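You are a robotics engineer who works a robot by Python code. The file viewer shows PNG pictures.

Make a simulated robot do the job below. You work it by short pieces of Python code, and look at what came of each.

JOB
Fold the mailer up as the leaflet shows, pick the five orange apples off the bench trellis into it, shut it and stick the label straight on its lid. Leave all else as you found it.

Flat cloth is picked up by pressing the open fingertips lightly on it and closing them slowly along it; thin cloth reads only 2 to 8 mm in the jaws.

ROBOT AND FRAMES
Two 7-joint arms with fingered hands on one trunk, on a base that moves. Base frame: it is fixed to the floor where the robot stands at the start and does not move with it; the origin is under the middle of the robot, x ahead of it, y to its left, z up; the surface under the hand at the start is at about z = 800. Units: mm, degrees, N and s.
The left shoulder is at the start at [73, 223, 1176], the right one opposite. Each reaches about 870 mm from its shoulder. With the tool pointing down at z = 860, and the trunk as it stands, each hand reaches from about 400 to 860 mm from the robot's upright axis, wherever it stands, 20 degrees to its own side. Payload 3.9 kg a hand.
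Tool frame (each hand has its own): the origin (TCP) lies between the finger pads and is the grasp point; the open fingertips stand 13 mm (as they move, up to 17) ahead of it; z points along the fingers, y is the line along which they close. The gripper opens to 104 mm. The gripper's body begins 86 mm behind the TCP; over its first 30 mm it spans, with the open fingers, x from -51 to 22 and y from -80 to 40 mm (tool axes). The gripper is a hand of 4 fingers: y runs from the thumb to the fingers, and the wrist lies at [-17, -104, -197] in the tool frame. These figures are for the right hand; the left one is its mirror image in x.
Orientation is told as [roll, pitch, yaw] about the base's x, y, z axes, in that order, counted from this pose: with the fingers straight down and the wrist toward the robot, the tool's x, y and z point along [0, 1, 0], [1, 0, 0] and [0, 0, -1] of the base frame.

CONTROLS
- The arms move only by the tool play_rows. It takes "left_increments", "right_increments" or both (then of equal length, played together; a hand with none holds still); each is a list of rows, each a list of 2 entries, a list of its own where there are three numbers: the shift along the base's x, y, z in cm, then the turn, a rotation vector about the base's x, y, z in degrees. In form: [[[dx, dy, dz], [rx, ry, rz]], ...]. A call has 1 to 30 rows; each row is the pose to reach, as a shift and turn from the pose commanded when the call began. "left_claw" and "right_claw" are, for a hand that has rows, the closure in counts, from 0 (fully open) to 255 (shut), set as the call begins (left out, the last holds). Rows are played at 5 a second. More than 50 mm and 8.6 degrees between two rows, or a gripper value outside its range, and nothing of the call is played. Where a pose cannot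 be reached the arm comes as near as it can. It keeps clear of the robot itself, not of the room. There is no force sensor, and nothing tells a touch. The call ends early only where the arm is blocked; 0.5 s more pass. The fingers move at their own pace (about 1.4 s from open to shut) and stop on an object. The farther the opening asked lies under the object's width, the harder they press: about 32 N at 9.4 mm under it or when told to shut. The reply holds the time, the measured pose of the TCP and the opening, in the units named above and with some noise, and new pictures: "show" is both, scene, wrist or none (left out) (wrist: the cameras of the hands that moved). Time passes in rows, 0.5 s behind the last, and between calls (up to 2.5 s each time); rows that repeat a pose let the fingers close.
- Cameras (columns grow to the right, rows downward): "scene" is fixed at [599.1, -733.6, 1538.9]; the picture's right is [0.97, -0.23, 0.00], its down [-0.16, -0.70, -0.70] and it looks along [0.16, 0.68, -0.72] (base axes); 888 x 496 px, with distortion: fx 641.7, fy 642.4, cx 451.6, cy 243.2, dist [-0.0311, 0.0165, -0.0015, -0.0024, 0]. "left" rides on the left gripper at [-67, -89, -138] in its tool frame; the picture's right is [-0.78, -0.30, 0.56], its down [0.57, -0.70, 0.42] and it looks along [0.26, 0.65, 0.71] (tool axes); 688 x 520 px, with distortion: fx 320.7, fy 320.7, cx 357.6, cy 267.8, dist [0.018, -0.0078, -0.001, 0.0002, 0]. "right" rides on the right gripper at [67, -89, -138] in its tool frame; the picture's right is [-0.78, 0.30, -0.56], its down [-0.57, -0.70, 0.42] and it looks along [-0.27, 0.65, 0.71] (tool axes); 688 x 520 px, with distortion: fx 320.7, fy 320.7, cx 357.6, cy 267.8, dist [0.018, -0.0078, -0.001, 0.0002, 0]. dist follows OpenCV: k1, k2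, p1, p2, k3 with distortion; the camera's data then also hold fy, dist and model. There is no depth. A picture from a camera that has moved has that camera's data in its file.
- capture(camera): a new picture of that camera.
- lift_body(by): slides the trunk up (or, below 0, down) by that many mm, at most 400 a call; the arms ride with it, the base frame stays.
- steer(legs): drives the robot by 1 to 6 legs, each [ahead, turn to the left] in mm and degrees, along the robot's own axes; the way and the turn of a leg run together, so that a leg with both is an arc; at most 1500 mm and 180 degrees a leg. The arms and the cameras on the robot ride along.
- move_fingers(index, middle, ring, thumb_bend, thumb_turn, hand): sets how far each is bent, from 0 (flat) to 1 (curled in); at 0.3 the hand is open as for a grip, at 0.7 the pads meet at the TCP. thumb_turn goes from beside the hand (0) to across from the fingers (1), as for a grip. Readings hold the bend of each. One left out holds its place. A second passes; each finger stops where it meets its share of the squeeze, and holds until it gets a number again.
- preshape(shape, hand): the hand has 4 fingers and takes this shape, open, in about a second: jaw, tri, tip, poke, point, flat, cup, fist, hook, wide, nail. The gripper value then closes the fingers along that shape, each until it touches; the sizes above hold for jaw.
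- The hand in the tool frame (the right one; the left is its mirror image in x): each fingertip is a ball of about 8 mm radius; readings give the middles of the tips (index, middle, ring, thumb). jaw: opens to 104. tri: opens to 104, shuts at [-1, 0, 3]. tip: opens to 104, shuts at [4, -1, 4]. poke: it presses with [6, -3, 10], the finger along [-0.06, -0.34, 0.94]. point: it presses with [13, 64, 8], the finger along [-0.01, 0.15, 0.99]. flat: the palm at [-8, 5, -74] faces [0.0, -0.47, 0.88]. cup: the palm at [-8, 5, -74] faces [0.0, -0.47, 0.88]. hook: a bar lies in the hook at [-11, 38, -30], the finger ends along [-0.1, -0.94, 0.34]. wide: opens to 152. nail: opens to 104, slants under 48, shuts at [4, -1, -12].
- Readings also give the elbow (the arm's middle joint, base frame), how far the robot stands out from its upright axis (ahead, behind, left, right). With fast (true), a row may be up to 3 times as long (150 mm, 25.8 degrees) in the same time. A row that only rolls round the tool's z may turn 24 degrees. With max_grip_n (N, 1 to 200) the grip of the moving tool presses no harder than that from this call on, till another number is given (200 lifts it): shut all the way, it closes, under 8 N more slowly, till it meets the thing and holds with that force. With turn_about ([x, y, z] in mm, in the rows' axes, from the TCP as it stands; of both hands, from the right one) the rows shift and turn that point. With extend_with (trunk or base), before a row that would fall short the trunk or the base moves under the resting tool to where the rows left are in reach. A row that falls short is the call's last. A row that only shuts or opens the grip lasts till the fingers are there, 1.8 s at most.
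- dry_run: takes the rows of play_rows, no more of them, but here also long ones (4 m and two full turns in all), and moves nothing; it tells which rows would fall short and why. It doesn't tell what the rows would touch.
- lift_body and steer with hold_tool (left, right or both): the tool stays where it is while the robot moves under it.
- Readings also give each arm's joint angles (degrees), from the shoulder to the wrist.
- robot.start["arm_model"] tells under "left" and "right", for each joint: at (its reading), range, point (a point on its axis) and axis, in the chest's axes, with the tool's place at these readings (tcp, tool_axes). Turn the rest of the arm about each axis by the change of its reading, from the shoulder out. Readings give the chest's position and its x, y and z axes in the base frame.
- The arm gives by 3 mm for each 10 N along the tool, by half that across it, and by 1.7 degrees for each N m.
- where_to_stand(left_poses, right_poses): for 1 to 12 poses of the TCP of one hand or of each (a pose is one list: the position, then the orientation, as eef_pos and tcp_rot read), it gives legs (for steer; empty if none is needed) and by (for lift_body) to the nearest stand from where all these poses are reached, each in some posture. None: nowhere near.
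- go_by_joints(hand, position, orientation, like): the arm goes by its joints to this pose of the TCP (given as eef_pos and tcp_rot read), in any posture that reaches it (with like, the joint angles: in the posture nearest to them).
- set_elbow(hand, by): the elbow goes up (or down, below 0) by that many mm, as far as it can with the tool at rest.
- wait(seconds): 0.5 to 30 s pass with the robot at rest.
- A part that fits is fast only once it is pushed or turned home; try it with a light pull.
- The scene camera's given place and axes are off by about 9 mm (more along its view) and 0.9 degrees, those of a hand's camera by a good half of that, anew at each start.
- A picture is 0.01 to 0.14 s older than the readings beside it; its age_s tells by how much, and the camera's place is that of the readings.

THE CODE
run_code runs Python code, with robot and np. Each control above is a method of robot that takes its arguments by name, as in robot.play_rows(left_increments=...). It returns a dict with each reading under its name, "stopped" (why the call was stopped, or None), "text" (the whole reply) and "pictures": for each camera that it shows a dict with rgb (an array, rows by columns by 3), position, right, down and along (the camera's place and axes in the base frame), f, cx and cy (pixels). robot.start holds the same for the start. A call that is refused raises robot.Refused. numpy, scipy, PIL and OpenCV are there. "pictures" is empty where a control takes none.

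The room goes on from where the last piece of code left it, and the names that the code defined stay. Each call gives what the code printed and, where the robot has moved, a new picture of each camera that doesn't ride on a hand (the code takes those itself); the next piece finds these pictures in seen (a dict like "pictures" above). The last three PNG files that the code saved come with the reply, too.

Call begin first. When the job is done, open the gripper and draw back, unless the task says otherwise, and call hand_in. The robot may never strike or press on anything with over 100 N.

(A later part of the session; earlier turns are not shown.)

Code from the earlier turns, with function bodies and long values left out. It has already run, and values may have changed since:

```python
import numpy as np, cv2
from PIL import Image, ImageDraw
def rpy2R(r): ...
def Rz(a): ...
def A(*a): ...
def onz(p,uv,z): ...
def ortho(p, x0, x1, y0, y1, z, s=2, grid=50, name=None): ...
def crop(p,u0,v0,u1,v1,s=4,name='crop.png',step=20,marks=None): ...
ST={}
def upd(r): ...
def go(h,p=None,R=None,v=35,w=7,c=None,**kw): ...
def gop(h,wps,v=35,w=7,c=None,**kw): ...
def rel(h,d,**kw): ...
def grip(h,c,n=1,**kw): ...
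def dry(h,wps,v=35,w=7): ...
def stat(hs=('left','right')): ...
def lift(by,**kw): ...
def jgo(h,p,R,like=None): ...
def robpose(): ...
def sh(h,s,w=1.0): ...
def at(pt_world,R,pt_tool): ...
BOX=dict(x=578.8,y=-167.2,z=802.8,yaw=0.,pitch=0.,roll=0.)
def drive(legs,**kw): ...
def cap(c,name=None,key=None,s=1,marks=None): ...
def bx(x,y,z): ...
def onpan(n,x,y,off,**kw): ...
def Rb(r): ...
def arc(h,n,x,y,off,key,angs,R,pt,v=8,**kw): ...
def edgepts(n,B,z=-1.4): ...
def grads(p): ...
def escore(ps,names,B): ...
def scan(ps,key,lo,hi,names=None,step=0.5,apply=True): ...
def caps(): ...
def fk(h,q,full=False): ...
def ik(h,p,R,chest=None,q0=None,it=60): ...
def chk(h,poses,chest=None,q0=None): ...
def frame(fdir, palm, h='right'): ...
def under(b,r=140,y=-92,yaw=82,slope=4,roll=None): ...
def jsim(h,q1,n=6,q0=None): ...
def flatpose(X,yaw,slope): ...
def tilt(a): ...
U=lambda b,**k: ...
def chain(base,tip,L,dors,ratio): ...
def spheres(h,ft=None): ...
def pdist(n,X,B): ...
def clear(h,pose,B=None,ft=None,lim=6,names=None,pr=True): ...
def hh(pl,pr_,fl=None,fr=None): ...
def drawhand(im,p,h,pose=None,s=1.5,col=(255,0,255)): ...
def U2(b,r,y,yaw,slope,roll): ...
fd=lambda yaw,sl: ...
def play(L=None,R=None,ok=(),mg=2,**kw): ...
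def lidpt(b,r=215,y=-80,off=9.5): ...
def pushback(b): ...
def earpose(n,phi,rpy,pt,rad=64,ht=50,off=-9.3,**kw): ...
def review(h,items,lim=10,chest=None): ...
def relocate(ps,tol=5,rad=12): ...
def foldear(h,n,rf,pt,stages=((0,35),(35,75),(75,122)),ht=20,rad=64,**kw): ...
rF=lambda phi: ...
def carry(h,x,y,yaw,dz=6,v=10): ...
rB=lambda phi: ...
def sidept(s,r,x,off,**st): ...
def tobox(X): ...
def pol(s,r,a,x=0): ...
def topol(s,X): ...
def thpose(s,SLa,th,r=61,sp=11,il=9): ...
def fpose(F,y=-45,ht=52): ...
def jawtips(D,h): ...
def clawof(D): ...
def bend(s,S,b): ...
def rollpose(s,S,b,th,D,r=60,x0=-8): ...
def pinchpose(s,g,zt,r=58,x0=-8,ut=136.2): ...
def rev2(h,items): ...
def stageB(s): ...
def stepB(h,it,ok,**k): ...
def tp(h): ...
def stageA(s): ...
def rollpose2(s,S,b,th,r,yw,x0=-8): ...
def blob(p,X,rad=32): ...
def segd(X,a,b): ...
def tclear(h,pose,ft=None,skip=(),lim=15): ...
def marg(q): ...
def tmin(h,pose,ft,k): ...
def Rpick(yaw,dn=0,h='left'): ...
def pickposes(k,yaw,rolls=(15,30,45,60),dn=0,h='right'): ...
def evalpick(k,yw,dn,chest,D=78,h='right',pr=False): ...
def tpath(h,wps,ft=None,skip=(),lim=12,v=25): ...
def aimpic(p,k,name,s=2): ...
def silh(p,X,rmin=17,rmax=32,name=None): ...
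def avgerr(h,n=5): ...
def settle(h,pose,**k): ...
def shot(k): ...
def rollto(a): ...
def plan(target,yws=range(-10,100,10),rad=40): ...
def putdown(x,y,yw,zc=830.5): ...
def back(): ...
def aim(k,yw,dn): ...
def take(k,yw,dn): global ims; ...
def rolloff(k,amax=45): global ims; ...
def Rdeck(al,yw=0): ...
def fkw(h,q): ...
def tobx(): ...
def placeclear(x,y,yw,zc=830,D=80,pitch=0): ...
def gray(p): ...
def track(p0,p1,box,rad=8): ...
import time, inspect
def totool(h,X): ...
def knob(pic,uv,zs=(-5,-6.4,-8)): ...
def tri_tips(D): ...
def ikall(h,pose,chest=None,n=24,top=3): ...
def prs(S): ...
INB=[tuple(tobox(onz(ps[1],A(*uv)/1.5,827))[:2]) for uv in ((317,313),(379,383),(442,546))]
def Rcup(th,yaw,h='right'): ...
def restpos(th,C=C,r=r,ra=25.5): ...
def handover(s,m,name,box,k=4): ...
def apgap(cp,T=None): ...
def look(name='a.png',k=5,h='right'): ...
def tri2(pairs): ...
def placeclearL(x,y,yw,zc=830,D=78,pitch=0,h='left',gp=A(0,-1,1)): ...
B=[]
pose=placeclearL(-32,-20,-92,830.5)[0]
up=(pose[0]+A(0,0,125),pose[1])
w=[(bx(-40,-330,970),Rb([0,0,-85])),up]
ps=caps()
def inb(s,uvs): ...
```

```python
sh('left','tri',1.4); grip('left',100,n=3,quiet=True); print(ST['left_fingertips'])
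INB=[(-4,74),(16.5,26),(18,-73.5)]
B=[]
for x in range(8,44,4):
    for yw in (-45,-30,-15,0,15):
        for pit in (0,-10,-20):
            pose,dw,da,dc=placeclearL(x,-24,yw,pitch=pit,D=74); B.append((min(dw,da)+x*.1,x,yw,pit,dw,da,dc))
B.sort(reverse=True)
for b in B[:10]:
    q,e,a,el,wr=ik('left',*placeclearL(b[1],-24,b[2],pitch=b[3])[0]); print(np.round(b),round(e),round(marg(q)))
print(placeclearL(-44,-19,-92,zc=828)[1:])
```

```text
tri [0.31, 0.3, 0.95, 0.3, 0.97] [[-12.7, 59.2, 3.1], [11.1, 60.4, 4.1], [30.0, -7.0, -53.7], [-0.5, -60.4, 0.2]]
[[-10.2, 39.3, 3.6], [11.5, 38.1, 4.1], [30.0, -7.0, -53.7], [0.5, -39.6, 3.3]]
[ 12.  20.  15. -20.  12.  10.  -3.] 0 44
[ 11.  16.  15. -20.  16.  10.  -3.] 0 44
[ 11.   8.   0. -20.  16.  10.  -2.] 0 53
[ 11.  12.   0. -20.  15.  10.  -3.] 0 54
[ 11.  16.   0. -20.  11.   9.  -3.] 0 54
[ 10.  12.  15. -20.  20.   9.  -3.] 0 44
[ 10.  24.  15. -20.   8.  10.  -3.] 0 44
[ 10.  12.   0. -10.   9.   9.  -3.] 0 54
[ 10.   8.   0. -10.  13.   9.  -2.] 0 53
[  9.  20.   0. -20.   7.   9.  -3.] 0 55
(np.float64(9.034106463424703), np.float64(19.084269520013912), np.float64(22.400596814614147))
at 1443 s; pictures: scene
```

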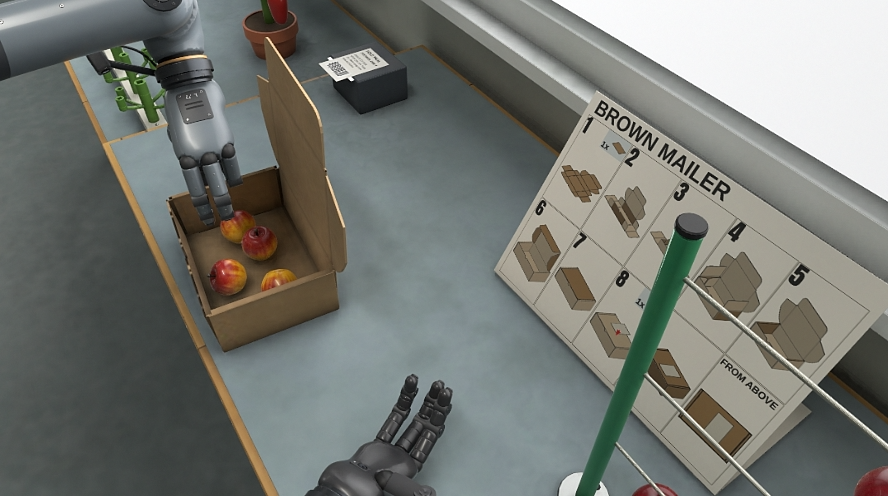

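```python
pose=placeclearL(-43.5,-19,-92,828)[0]; up=(pose[0]+A(0,0,110),pose[1])
grip('left',92,n=2,quiet=True); go('left',*up,v=15,quiet=True); go('left',pose[0]+A(0,0,30),pose[1],v=12,quiet=True); go('left',*pose,v=5,quiet=True)
grip('left',255,n=7,max_grip_n=7,quiet=True,ok='all'); print(ST['left_finger_gap'],ST['left_fingertips'])
assert 36<ST['left_finger_gap']<54
go('left',*up,v=10,quiet=True); print(ST['left_finger_gap'])
p2=placeclearL(14,-24,8,830,pitch=-20)[0]; p3=placeclearL(23,-24,8,829.5,pitch=-20)[0]; up2=(p2[0]+A(-8,0,105),p2[1])
go('left',*up2,v=12,w=7,quiet=True); pA=cap('left')
go('left',p2[0]+A(0,0,32),p2[1],v=10,quiet=True); gop('left',[p2,p3],v=3)
for c in (135,122,108): grip('left',c,n=2,quiet=True,ok='all'); print(ST['left_finger_gap'])
upd(robot.wait(seconds=.7))
gop('left',[(p3[0]+A(-3,0,50),p3[1]),up2],v=8,quiet=True,mg=0,max_grip_n=200)
upd(robot.wait(seconds=1)); ps=caps(); crop(ps[0],0,0,688,520,1.5,'a.png',50)
```

```text
44.2 [[-9.5, 31.2, 4.3], [10.2, 28.3, 4.1], [30.2, -4.1, -64.2], [0.4, -30.5, 2.7]]
44.2
  L p=[ 465.78 -213.48  830.4 ] rpy=[ -0.  -20.2   2.5] err=[ 0.51  1.33 -0.38] aerr=0.2 gap=44.1 j=[-3, 34, -10, 88, 14, -24, 23] elb=[-40, -242, 1047] t=1462.9
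47.8
53.7
58.4
at 1471 s; pictures: scene, a.png
```

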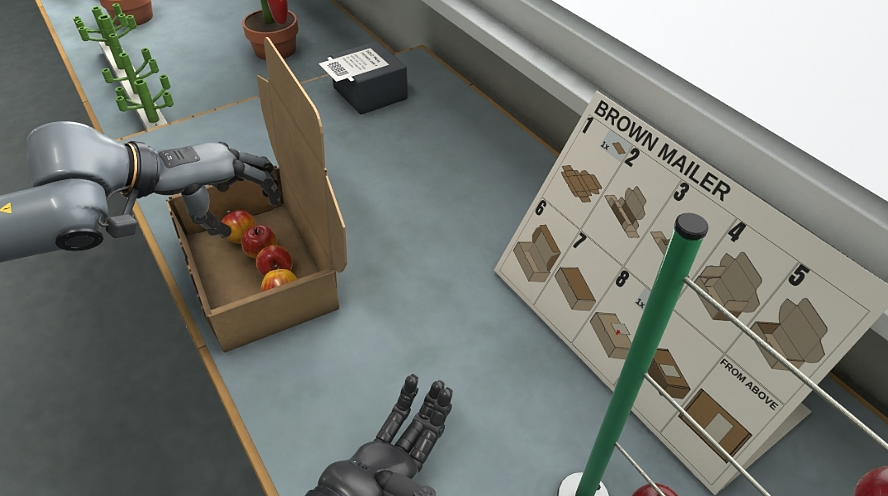

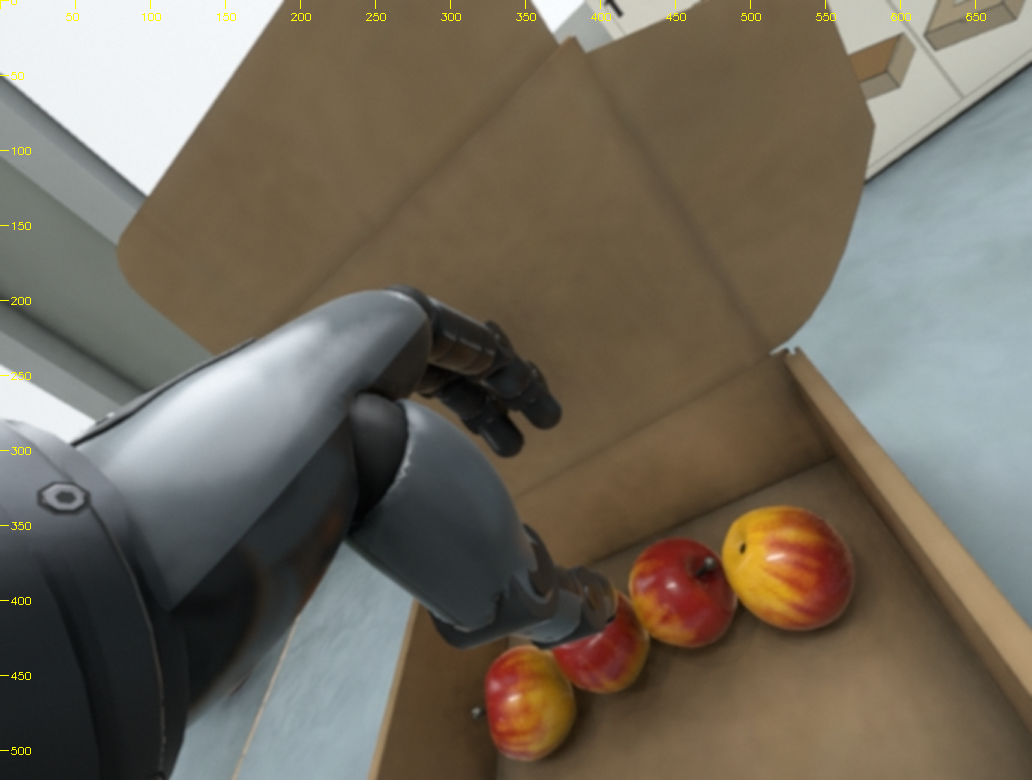

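```python
INB=inb(ps[0],[A(*u)/1.5 for u in ((529,702),(599,642),(683,592),(788,567))]); print(INB)
go('left',A(300,-350,1000),rpy2R([0,-5,0]),v=20,quiet=True)
w=(A(450,-720,1080),Rcup(30,12)); print(tpath('right',[w],lim=40),dry('right',[w])[:40])
go('right',*w,v=20,max_grip_n=200,quiet=True); sh('right','tri',1.5)
tg=(A(340,-880,1030),rpy2R([0,-5,0])); q,e,a,el,wr=ik('right',*tg,q0=A(-10,45,-18,130,10,-75,42)); print(np.round(q),e); jsim('right',q,6)
FA=A(848,-1155.6,825)
def armclear(h,pose,q0,chest):
    q,e,a,el,wr=ik(h,*pose,chest=chest,q0=q0)
    S=el+(wr-el)*np.linspace(0,1,30)[:,None]
    return q,e,el,segd(S,A(626,-1107,800),A(624,-1105,1235)).min()-11.5-45
for cx,cy,cz in ((50,-1050,1200),(50,-1080,1230),(50,-1050,1280)):
  for pit,yw in ((-10,20),(-18,20),(-18,35),(-18,5)):
    pose=at(FA,rpy2R([0,pit,yw]),A(0,-1,0)); q,e,el,d=armclear('right',pose,A(30,30,-30,70,0,-50,40),(A(cx,cy,cz),0.))
    print(cx,cy,cz,pit,yw,round(e),np.round(q).astype(int),np.round(el).astype(int),round(d),tclear('right',pose,tri_tips(86),lim=60))
```

```text
[(np.float64(-4.3), np.float64(74.9)), (np.float64(13.5), np.float64(27.8)), (np.float64(22.9), np.float64(-24.0)), (np.float64(16.3), np.float64(-74.8))]
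[] every row is in reach
right fingertips a
tri [0.31, 0.3, 0.95, 0.3, 0.98] [[11.6, 59.6, 3.5], [-11.2, 59.9, 3.2], [-30.2, -6.7, -54.3], [-0.2, -61.3, 0.8]]
[ -7.  43. -11. 140.  19. -80.  36.] 8.038873388460929e-14
  t=0.0 tcp=[ 450. -721. 1081.] mid=[ 479. -703. 1031.] thumb=[ 420. -727. 1134.] wrist=[ 229. -751. 1072.] elb=[  141. -1050.  1219.] cam=[ 303. -821. 1088.]
  t=0.2 tcp=[ 450. -743. 1077.] mid=[ 477. -703. 1039.] thumb=[ 427. -775. 1124.] wrist=[ 230. -728. 1112.] elb=[  118. -1048.  1176.] cam=[ 284. -804. 1067.]
  t=0.4 tcp=[ 437. -773. 1060.] mid=[ 472. -726. 1043.] thumb=[ 410. -821. 1087.] wrist=[ 237. -737. 1152.] elb=[   84. -1047.  1137.] cam=[ 260. -781. 1061.]
  t=0.6 tcp=[ 413. -805. 1041.] mid=[ 460. -768. 1043.] thumb=[ 372. -851. 1047.] wrist=[ 243. -773. 1183.] elb=[   41. -1044.  1106.] cam=[ 244. -766. 1080.]
  t=0.8 tcp=[ 379. -840. 1030.] mid=[ 438. -825. 1038.] thumb=[ 324. -867. 1024.] wrist=[ 240. -830. 1204.] elb=[  -11. -1041.  1084.] cam=[ 239. -774. 1117.]
  t=1.0 tcp=[ 340. -880. 1030.] mid=[ 400. -891. 1032.] thumb=[ 279. -880. 1024.] wrist=[ 219. -897. 1217.] elb=[  -68. -1035.  1073.] cam=[ 239. -813. 1160.]
50 -1050 1200 -10 20 0 [ 56  16 -43  41  41 -35  10] [  388 -1289  1063] 74 table:th3=7
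50 -1050 1200 -18 20 0 [ 50  19 -43  49  33 -27  18] [  370 -1312  1040] 79 table:th3=2 postR:cam=48
50 -1050 1200 -18 35 0 [ 57  22 -47  41  78 -27 -26] [  392 -1314  1077] 112 table:th3=2
50 -1050 1200 -18 5 0 [ 47  14 -40  47   4 -33  47] [  362 -1290  1026] 40 table:th3=2 postR:wrist=38 wire953:wrist=60
50 -1080 1230 -10 20 0 [ 62  10 -56  26  52 -25  11] [  397 -1276  1110] 71 table:th3=7
50 -1080 1230 -18 20 0 [ 53  13 -48  38  31 -20  22] [  377 -1307  1075] 79 table:th3=2 postR:cam=48
50 -1080 1230 -18 35 1 [ 64  11 -46  21  91 -25 -44] [  404 -1282  1124] 104 table:th3=2
50 -1080 1230 -18 5 0 [ 51   9 -46  34  -1 -27  57] [  369 -1287  1065] 40 table:th3=2 postR:wrist=38 wire953:wrist=60
50 -1050 1280 -10 20 18 [ 66   9 -93  18  98 -13   2] [  396 -1237  1160] 58 table:th3=7
50 -1050 1280 -18 20 3 [  64   10 -102   19   89   -1   18] [  391 -1245  1149] 68 table:th3=2 postR:cam=48
50 -1050 1280 -18 35 52 [ 55  12 -41  26  91 -24 -50] [  385 -1267  1137] 80 table:th3=2
50 -1050 1280 -18 5 4 [  60    6 -119    7   17   -4  114] [  373 -1236  1122] 32 table:th3=2 postR:wrist=38 wire953:wrist=60
at 1480 s; pictures: scene
```

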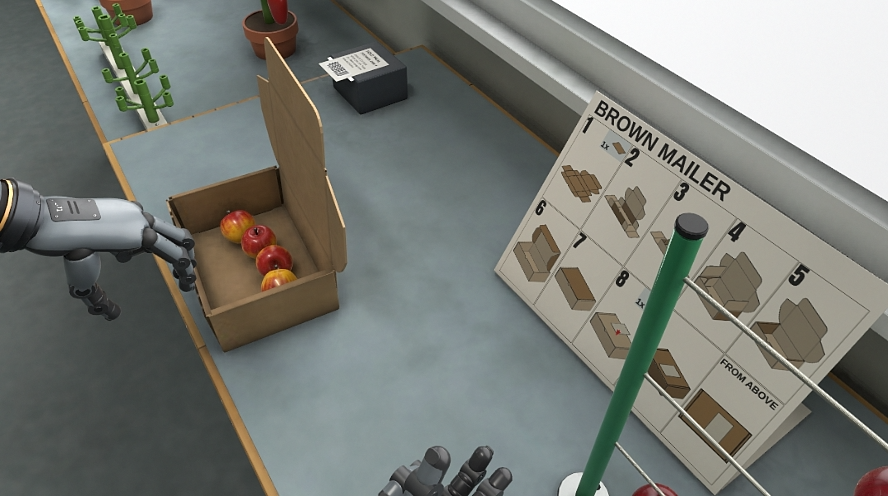

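```python
jgo('right',*tg,like=list(q)) if False else None
qq,e,a,el,wr=ik('right',*tg,q0=A(-10,45,-18,130,10,-75,42)); jgo('right',*tg,like=list(qq))
tl=(A(240,-290,1000),rpy2R([0,0,-10])); print(dry('left',[tl])[:40],np.round(ik('left',*tl)[0]))
go('left',*tl,v=20); grip('left',150,n=2,quiet=True)
drive([[0,-90-robpose()[1]]]); 
drive([[432,0],[0,90]]); print(robpose()); stat()
ps=caps(); crop(ps[1],0,0,688,520,1.5,'a.png',50); crop(ps[0],0,0,688,520,1.5,'b.png',50)
```

```text
R p=[ 339.23 -880.74 1030.3 ] rpy=[ 0.  -5.   0.2] err=[-0.77 -0.74  0.3 ] aerr=0.2 gap=101.3 j=[-7, 42, -11, 141, 19, -80, 36] elb=[-70, -1030, 1069] t=1482.8
left hand would fall short: row 1 (row 1 [-28.  20.  13. 143.  32. -85.  -3.]
DRY: ["left hand would fall short: row 2, 3, 4, 5 (row 2: the arm would meet the robot's body; short by 13.0 mm and 2.0 degrees; another posture of the arm reaches the last pose; with extend_with the robot looks for a place from which the rows are in reach)"] of 5
Traceback (most recent call last):
  File "code235", line 4, in <module>
    go('left',*tl,v=20); grip('left',150,n=2,quiet=True)
    ~~^^^^^^^^^^^^^^^^^
  File "code79", line 18, in play
    return _play2(L=L,R=R,**kw)
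  File "code75", line 8, in play
    if 'short' in r['text']: print('DRY:',[l for l in r['text'].split('\n') if 'short' in l],'of',len(idx)); raise Stop()
                                                                                                             ^^^^^^^^^^^^
Stop
at 1483 s; pictures: scene
```

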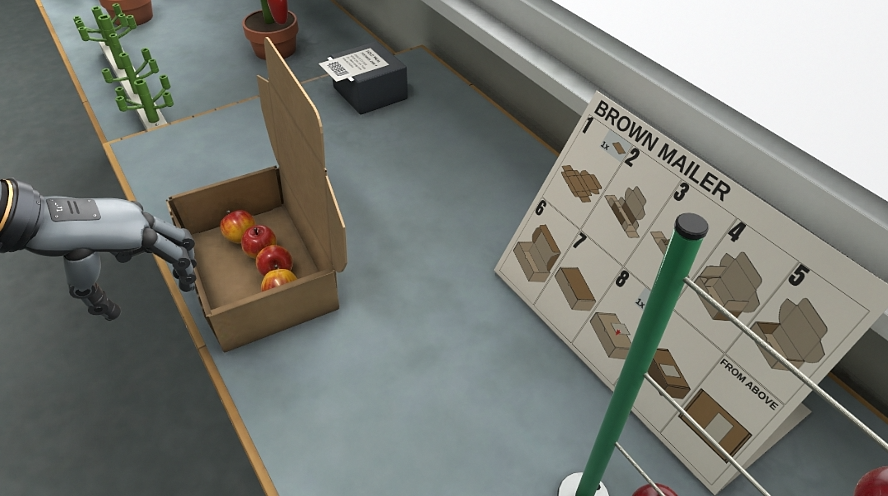

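```python
tl=(A(265,-240,990),rpy2R([0,0,-25])); print(dry('left',[tl])[:40],np.round(ik('left',*tl)[0]))
go('left',*tl,v=20); grip('left',150,n=2,quiet=True)
drive([[0,-90-robpose()[1]]]); 
drive([[432,0],[0,90]]); print(robpose()); stat()
ps=caps(); crop(ps[1],0,0,688,520,1.5,'a.png',50); crop(ps[0],0,0,688,520,1.5,'b.png',50)
```

```text
every row is in reach
left fingertips at [-27.  39.  22. 136.  60. -76. -15.]
  L p=[ 264.72 -238.42  990.3 ] rpy=[ -0.1  -0.1 -24.8] err=[-0.28  1.58  0.3 ] aerr=0.2 gap=58.3 j=[-20, 25, 24, 136, 53, -88, -22] elb=[-135, -266, 1044] t=1484.6
robot (array([-126.86, -619.58, 1289.6 ]), np.float64(-90.08101773254178))
robot (array([ -129.53, -1049.7 ,  1291.1 ]), np.float64(-0.1480788012694383))
(array([ -129.53, -1049.7 ,  1291.1 ]), np.float64(-0.1480788012694383))
  L p=[ 263.18 -667.78  990.2 ] rpy=[ -0.2  -0.1 -24.9] err=[0. 0. 0.] aerr=0.0 gap=41.6 j=[-20, 25, 24, 136, 53, -88, -22] elb=[-135, -693, 1041] t=1496.8
  R p=[  340.84 -1309.02  1029.7 ] rpy=[-0.3 -4.9  0. ] err=[0. 0. 0.] aerr=0.0 gap=101.3 j=[-7, 42, -11, 141, 18, -81, 36] elb=[-64, -1459, 1069] t=1496.8
at 1497 s; pictures: scene, a.png, b.png
```

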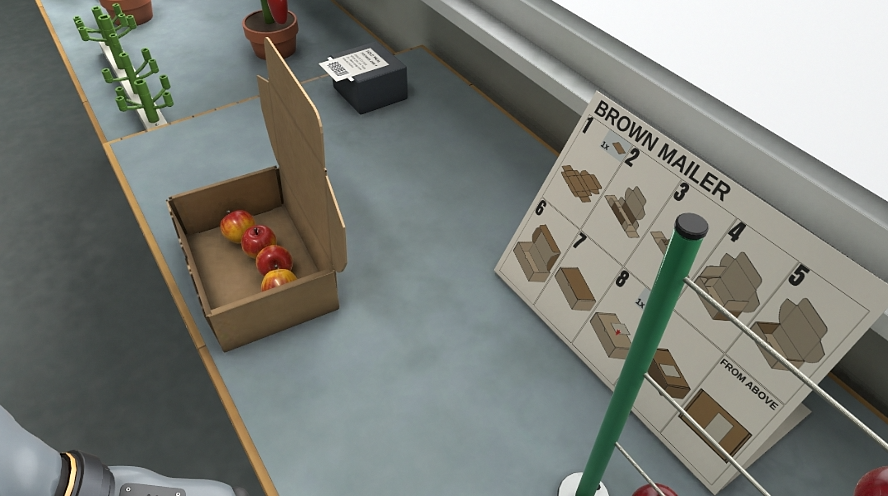

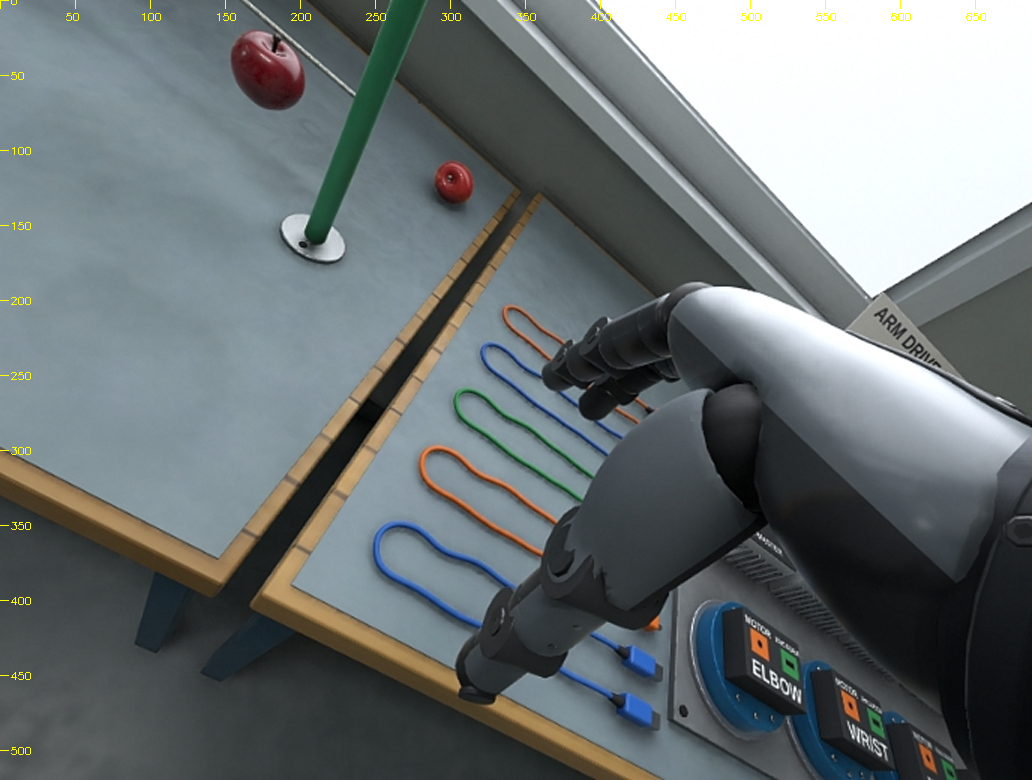

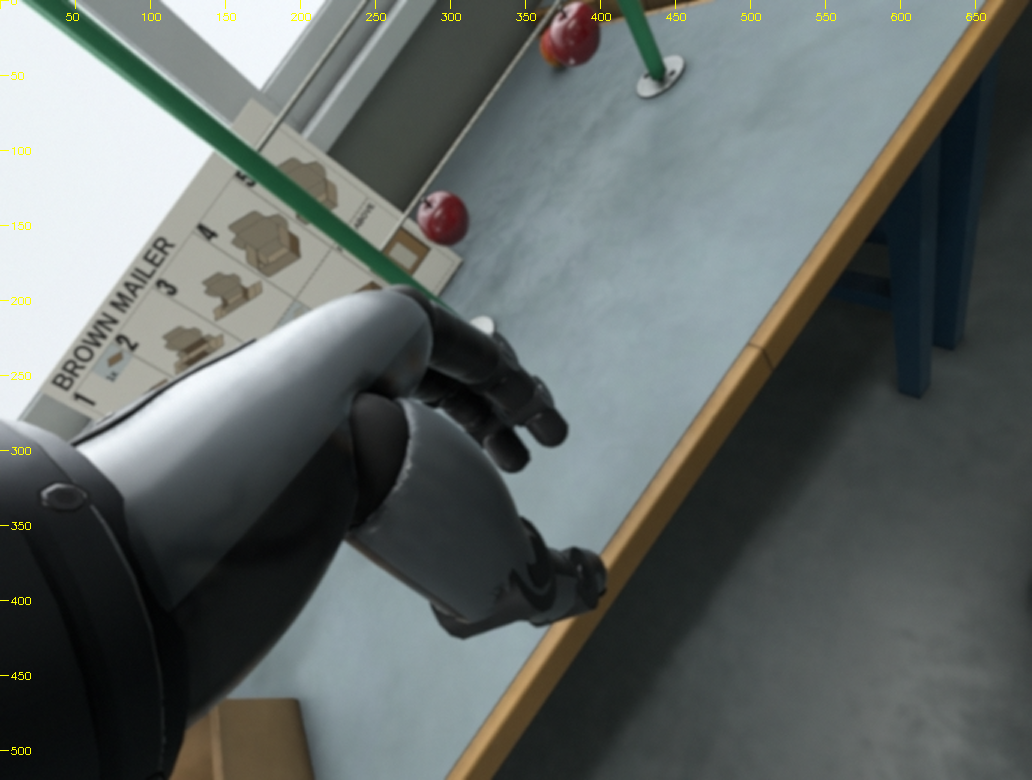

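```python
print(onz(ps[1],A(454,182)/1.5,825))
drive([[178,0]]); lift(-85); stat(); grip('right',85,n=3,quiet=True)
Rf=rpy2R([0,-12,20]); gf=at(FA,Rf,A(0,-1,0))
w=[(A(680,-1260,930),rpy2R([0,-12,12])),(gf[0]+A(-25,-20,90),Rf)]
print(tpath('right',w+[gf],lim=45),dry('right',w+[gf])[:80])
chk('right',w+[gf])
```

```text
[  855.28 -1157.55   825.  ]
robot (array([   47.88, -1049.68,  1288.1 ]), np.float64(-0.2205308849012333))
  L p=[ 442.65 -668.51  905.1 ] rpy=[ -0.2  -0.1 -25. ] err=[0. 0. 0.] aerr=0.0 gap=42.0 j=[-20, 25, 24, 136, 53, -88, -22] elb=[45, -695, 960] t=1500.0
  R p=[  520.59 -1310.17   946.2 ] rpy=[-0.2 -5.  -0.1] err=[0. 0. 0.] aerr=0.0 gap=101.3 j=[-7, 42, -11, 141, 18, -81, 36] elb=[116, -1463, 987] t=1500.0
[(10, 'postR:cam=45'), (11, 'postR:cam=38'), (12, 'postR:cam=38'), (13, 'postR:cam=45'), (16, 'table:th3=28'), (17, 'table:th3=5')] every row is in reach
right fingertips at the last pose, as now bent (base frame
  r p=[  680 -1260   930] q=[ 19  40 -23 111  25 -62  28] e=0/0 elb=[  238 -1445  1001] wrist=[  544 -1306  1101]
  r p=[  824 -1175   915] q=[ 48  27 -36  69  35 -49  16] e=0/0 elb=[  365 -1352  1054] wrist=[  695 -1240  1086]
  r p=[  849 -1155   825] q=[ 54  16 -43  42  40 -32  12] e=0/0 elb=[  384 -1293  1062] wrist=[  720 -1220   996]
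at 1502 s; pictures: scene
```

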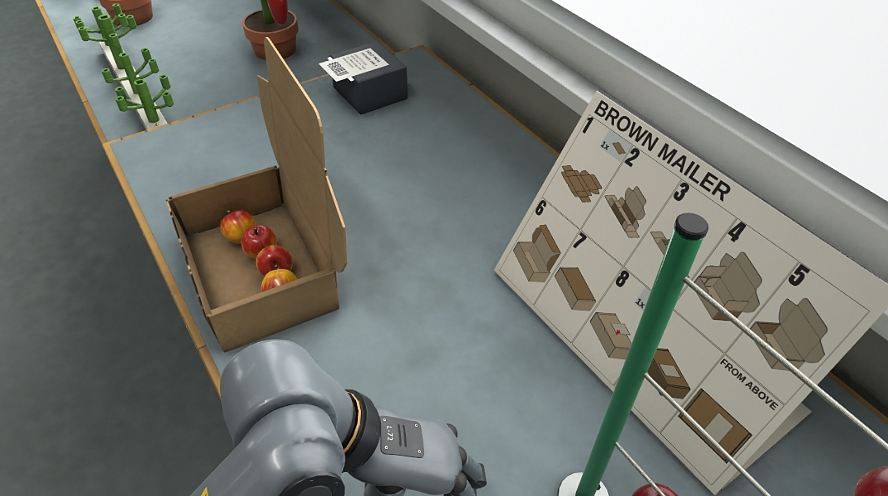

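```python
w=[(A(720,-1275,930),rpy2R([0,-12,14])),(gf[0]+A(-20,-20,90),Rf)]
print(tpath('right',w,lim=50))
go('right',*w[0],v=20); pa=cap('right'); go('right',*w[1],v=15); upd(robot.wait(seconds=.6)); pb=cap('right')
Image.fromarray(np.hstack([silh(q_,FA) for q_ in (pa,pb)])).resize((1200,600)).save('a.png'); crop(pb,0,0,688,520,1.5,'b.png',50)
```

```text
[(13, 'postR:cam=46'), (14, 'postR:cam=49')]
  R p=[  719.34 -1273.74   929.9 ] rpy=[  0.2 -11.8  14.2] err=[-0.66  1.26 -0.1 ] aerr=0.4 gap=70.1 j=[24, 37, -21, 101, 30, -61, 19] elb=[266, -1429, 1004] t=1504.5
  R p=[  828.47 -1174.48   913.  ] rpy=[ -0.2 -12.   20.1] err=[-0.45  0.78 -2.21] aerr=0.2 gap=70.1 j=[48, 23, -31, 66, 33, -50, 12] elb=[367, -1336, 1042] t=1506.9
at 1507 s; pictures: scene, a.png, b.png
```

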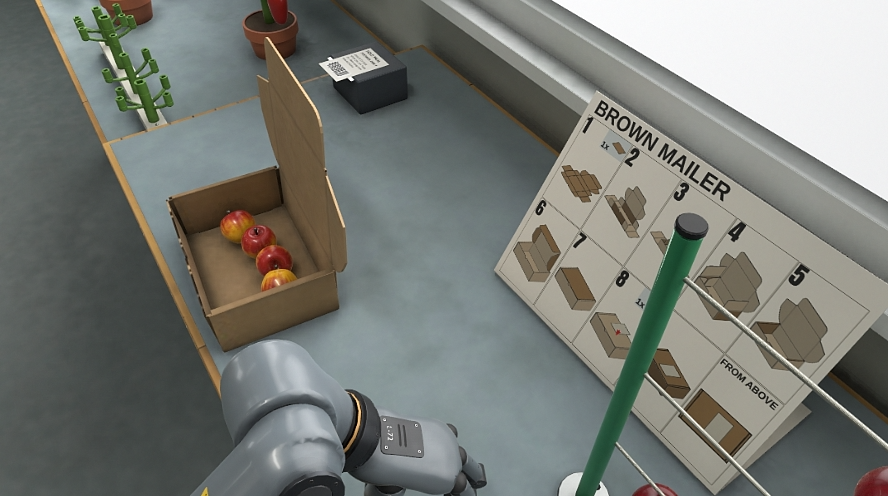

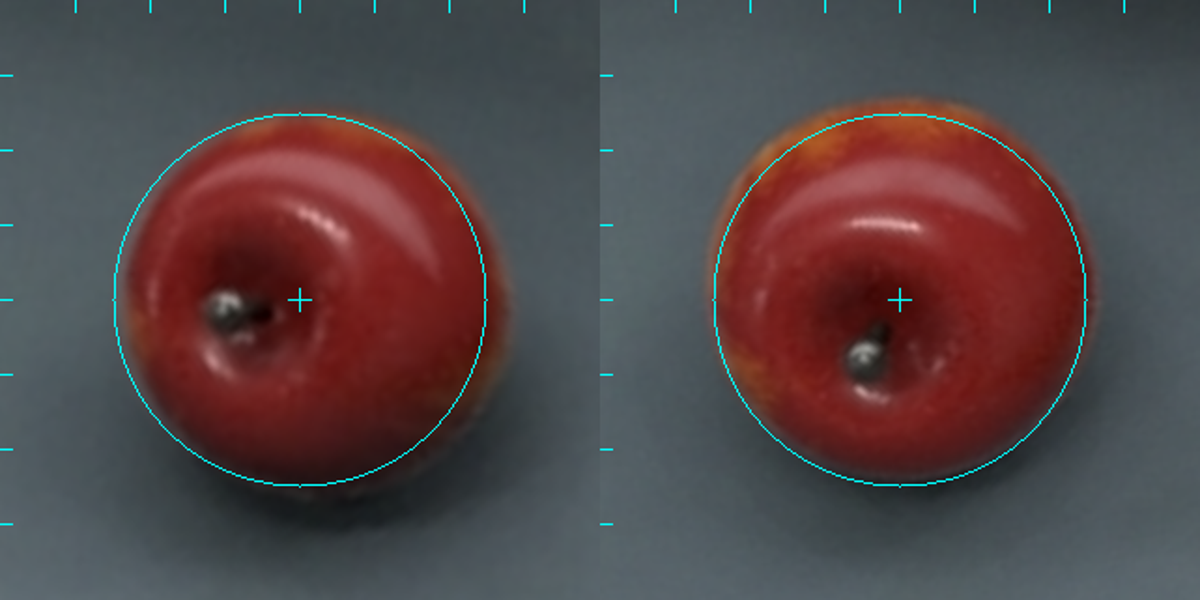

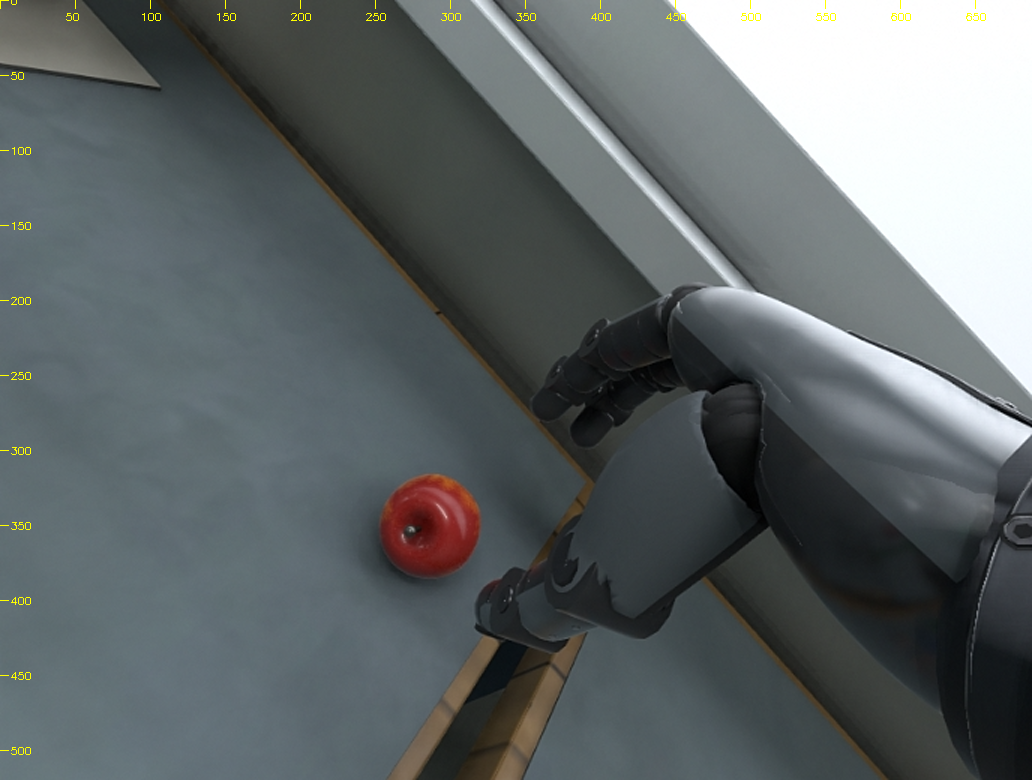

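```python
FA=A(850.5,-1156.7,826); gf=at(FA,Rf,A(0,-1,1))
go('right',gf[0]-Rf[:,2]*55,Rf,v=10,quiet=True); go('right',*gf,v=6); ims=[]; shot('T1')
grip('right',255,n=7,max_grip_n=7,quiet=True); shot('T1')
if 36<ST['right_finger_gap']<54:
    rel('right',[-3,0,20],v=4,quiet=True); shot('T1')
Image.fromarray(np.hstack(ims)).save('a.png')
```

```text
R p=[  850.7  -1156.08   826.2 ] rpy=[ -0.2 -12.1  20.1] err=[-0.52  0.36 -0.99] aerr=0.2 gap=70.1 j=[53, 13, -34, 41, 35, -34, 7] elb=[382, -1282, 1056] t=1511.0
70.1 [[10.9, 42.7, 4.1], [-10.4, 41.9, 4.3], [-30.2, -6.7, -54.3], [0.5, -43.0, 3.3]] [0.43, 0.43, 0.95, 0.43, 0.99] [-0.52  0.36 -0.99]
43.2 [[9.1, 28.5, 3.5], [-11.1, 28.6, 4.6], [-29.3, -7.1, -62.2], [0.3, -32.5, 3.2]] [0.54, 0.54, 1.0, 0.52, 1.0] [-0.59  0.17 -0.69]
43.3 [[9.1, 28.5, 3.5], [-11.1, 28.6, 4.6], [-29.5, -5.2, -64.0], [0.3, -32.5, 3.2]] [0.54, 0.54, 1.0, 0.52, 1.0] [-1.84  0.76 -2.09]
at 1515 s; pictures: scene, a.png
```

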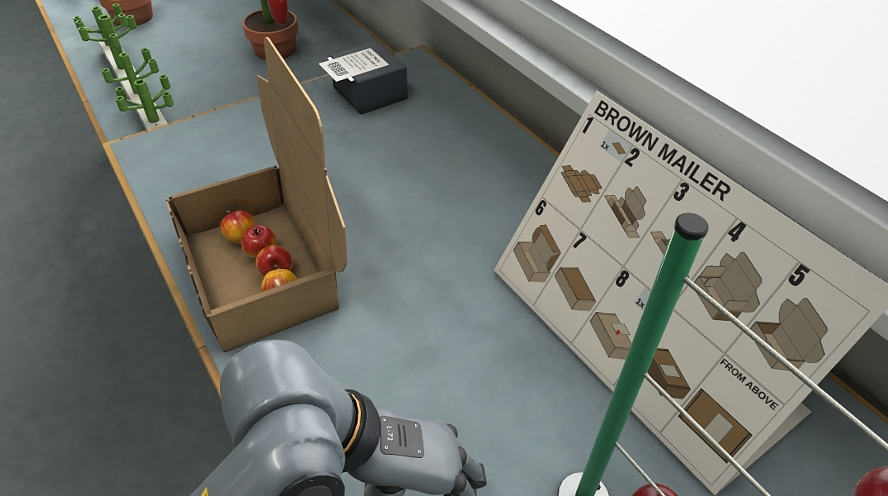

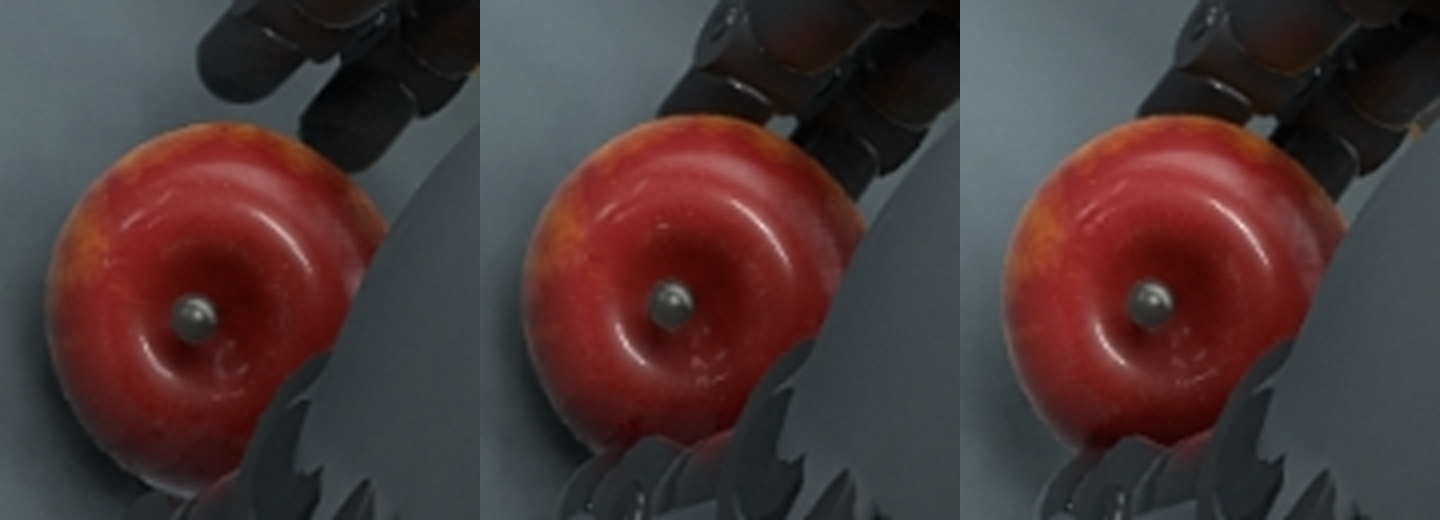

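```python
wb=[w[1],w[0],(A(530,-1310,945),rpy2R([0,-5,0]))]; print(tpath('right',wb,lim=40),dry('right',wb)[:40])
gop('right',wb,v=15,quiet=True); lift(85); print(ST['right_finger_gap'])
drive([[-180,0]]); ps=caps(); crop(ps[1],0,0,688,520,1.2,'a.png',None)
drive([[0,90-robpose()[1]]]); c=robpose()[0]
drive([[-188-c[1],0]]); print(ST['right_finger_gap']); drive([[0,-robpose()[1]]]); stat()
```

```text
[] every row is in reach
right fingertips a
43.3
robot (array([ -125.8 , -1049.68,  1288.3 ]), np.float64(-0.2205308849012333))
robot (array([ -127.46, -1049.28,  1288.1 ]), np.float64(90.78001288128898))
robot (array([-137.71, -187.72, 1288.5 ]), np.float64(90.57348114061807))
43.5
robot (array([-138.71, -187.25, 1287.9 ]), np.float64(0.07121539907981145))
  L p=[250.45 195.74 989.9 ] rpy=[ -0.2  -0.1 -24.7] err=[0. 0. 0.] aerr=0.0 gap=42.0 j=[-20, 26, 24, 136, 53, -88, -22] elb=[-146, 168, 1040] t=1538.0
  R p=[ 342.8  -443.17 1028.9 ] rpy=[ 0.3 -5.1  0.6] err=[0. 0. 0.] aerr=0.0 gap=43.7 j=[-5, 42, -11, 139, 20, -80, 36] elb=[-64, -600, 1072] t=1538.0
at 1538 s; pictures: scene, a.png
```

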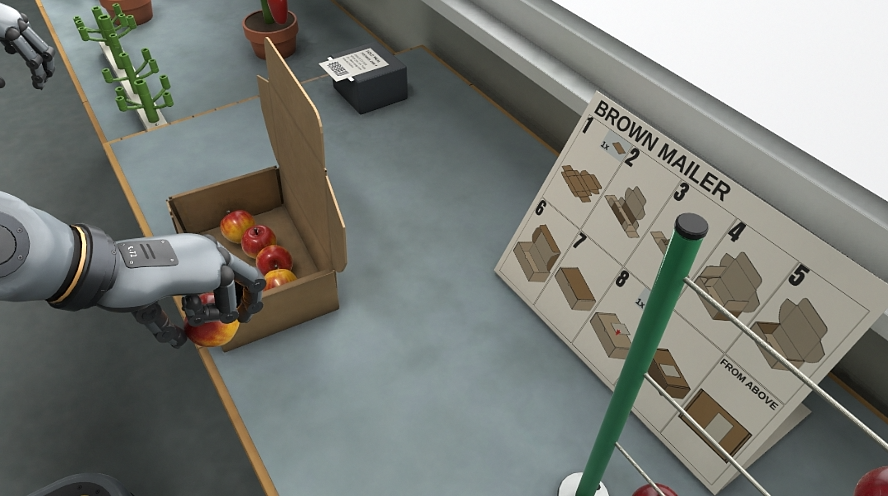

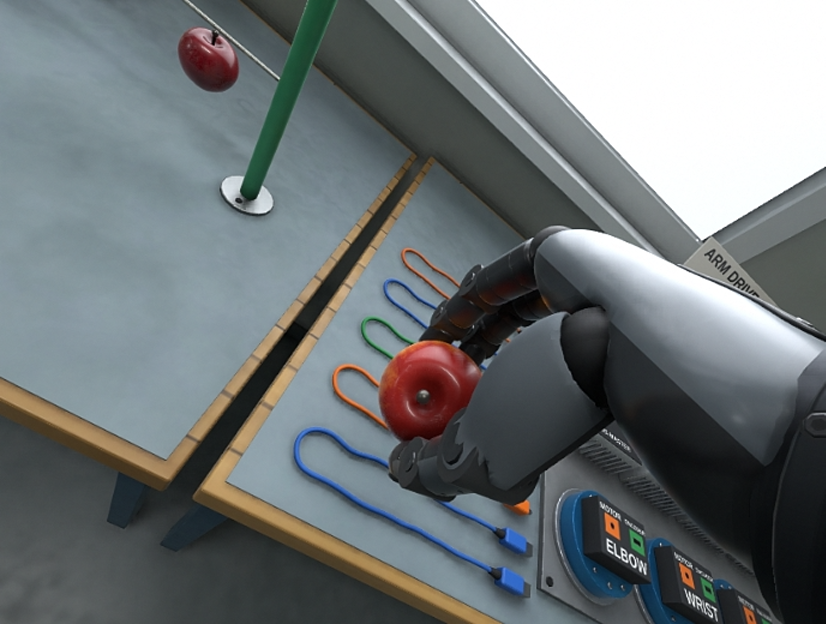

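```python
B=[]
for x in (-36,-32,-28):
    for y in range(-40,21,6):
        if min(np.hypot(x-a[0],y-a[1]) for a in INB)<52: continue
        for yw in (60,70,80,90,100):
            _,dw,da,dc=placeclearL(x,y,yw,pitch=-12,h='right',D=76); B.append((min(dw,da,8)+x*.3,x,y,yw,dw,da,dc))
B.sort(reverse=True)
for b in B[:8]:
    q,e,a,el,wr=ik('right',*placeclearL(*b[1:4],pitch=-12,h='right')[0]); print(np.round(b),round(e),round(marg(q)))
```

```text
[ -1. -28. -40.  90.  13.   7.   0.] 0 56
[ -2. -32.  -4. 100.  23.   9.   3.] 0 49
[ -2. -32. -10. 100.  23.   8.   4.] 0 50
[ -2. -32. -16. 100.  23.   9.   2.] 0 50
[ -2. -32. -22. 100.  23.  10.   2.] 0 51
[ -2. -32. -28. 100.  23.  10.   2.] 0 51
[ -2. -32. -34. 100.  17.   9.   3.] 0 52
[ -2. -32. -40. 100.  11.   9.   4.] 0 52
at 1538 s; pictures: none, as the robot has not moved
```

```python
p2=placeclearL(-32,-12,98,830,pitch=-12,h='right')[0]; p3=placeclearL(-22,-8,98,829,pitch=-12,h='right')[0]; up=(p2[0]+A(0,0,120),p2[1])
w=[(bx(-60,-150,1000),Rb([0,-8,50])),up]; print(dry('right',w+[p2])[:60])
gop('right',w,v=15,w=6,quiet=True,mg=8)
go('right',p2[0]+A(0,0,30),p2[1],v=12,quiet=True); gop('right',[p2,p3],v=3)
for c in (135,122,105): grip('right',c,n=2,quiet=True,ok='all'); print(ST['right_finger_gap'])
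upd(robot.wait(seconds=.7))
gop('right',[(p3[0]+A(0,0,50),p3[1]),up],v=8,quiet=True,mg=0,max_grip_n=200)
go('right',bx(-90,-150,1010),Rb([0,-5,30]),v=20,quiet=True)
upd(robot.wait(seconds=1)); ps=caps(); crop(ps[1],0,0,688,520,1.5,'a.png',50)
```

```text
every row is in reach
right fingertips at the last pose, as 
  R p=[ 419.58 -194.22  829.4 ] rpy=[ -0.2 -11.9  92.4] err=[-1.78 -0.36 -0.79] aerr=0.3 gap=43.9 j=[36, 22, -39, 72, 84, -64, -69] elb=[131, -481, 1083] t=1547.3
48.8
53.9
61.3
at 1558 s; pictures: scene, a.png
```

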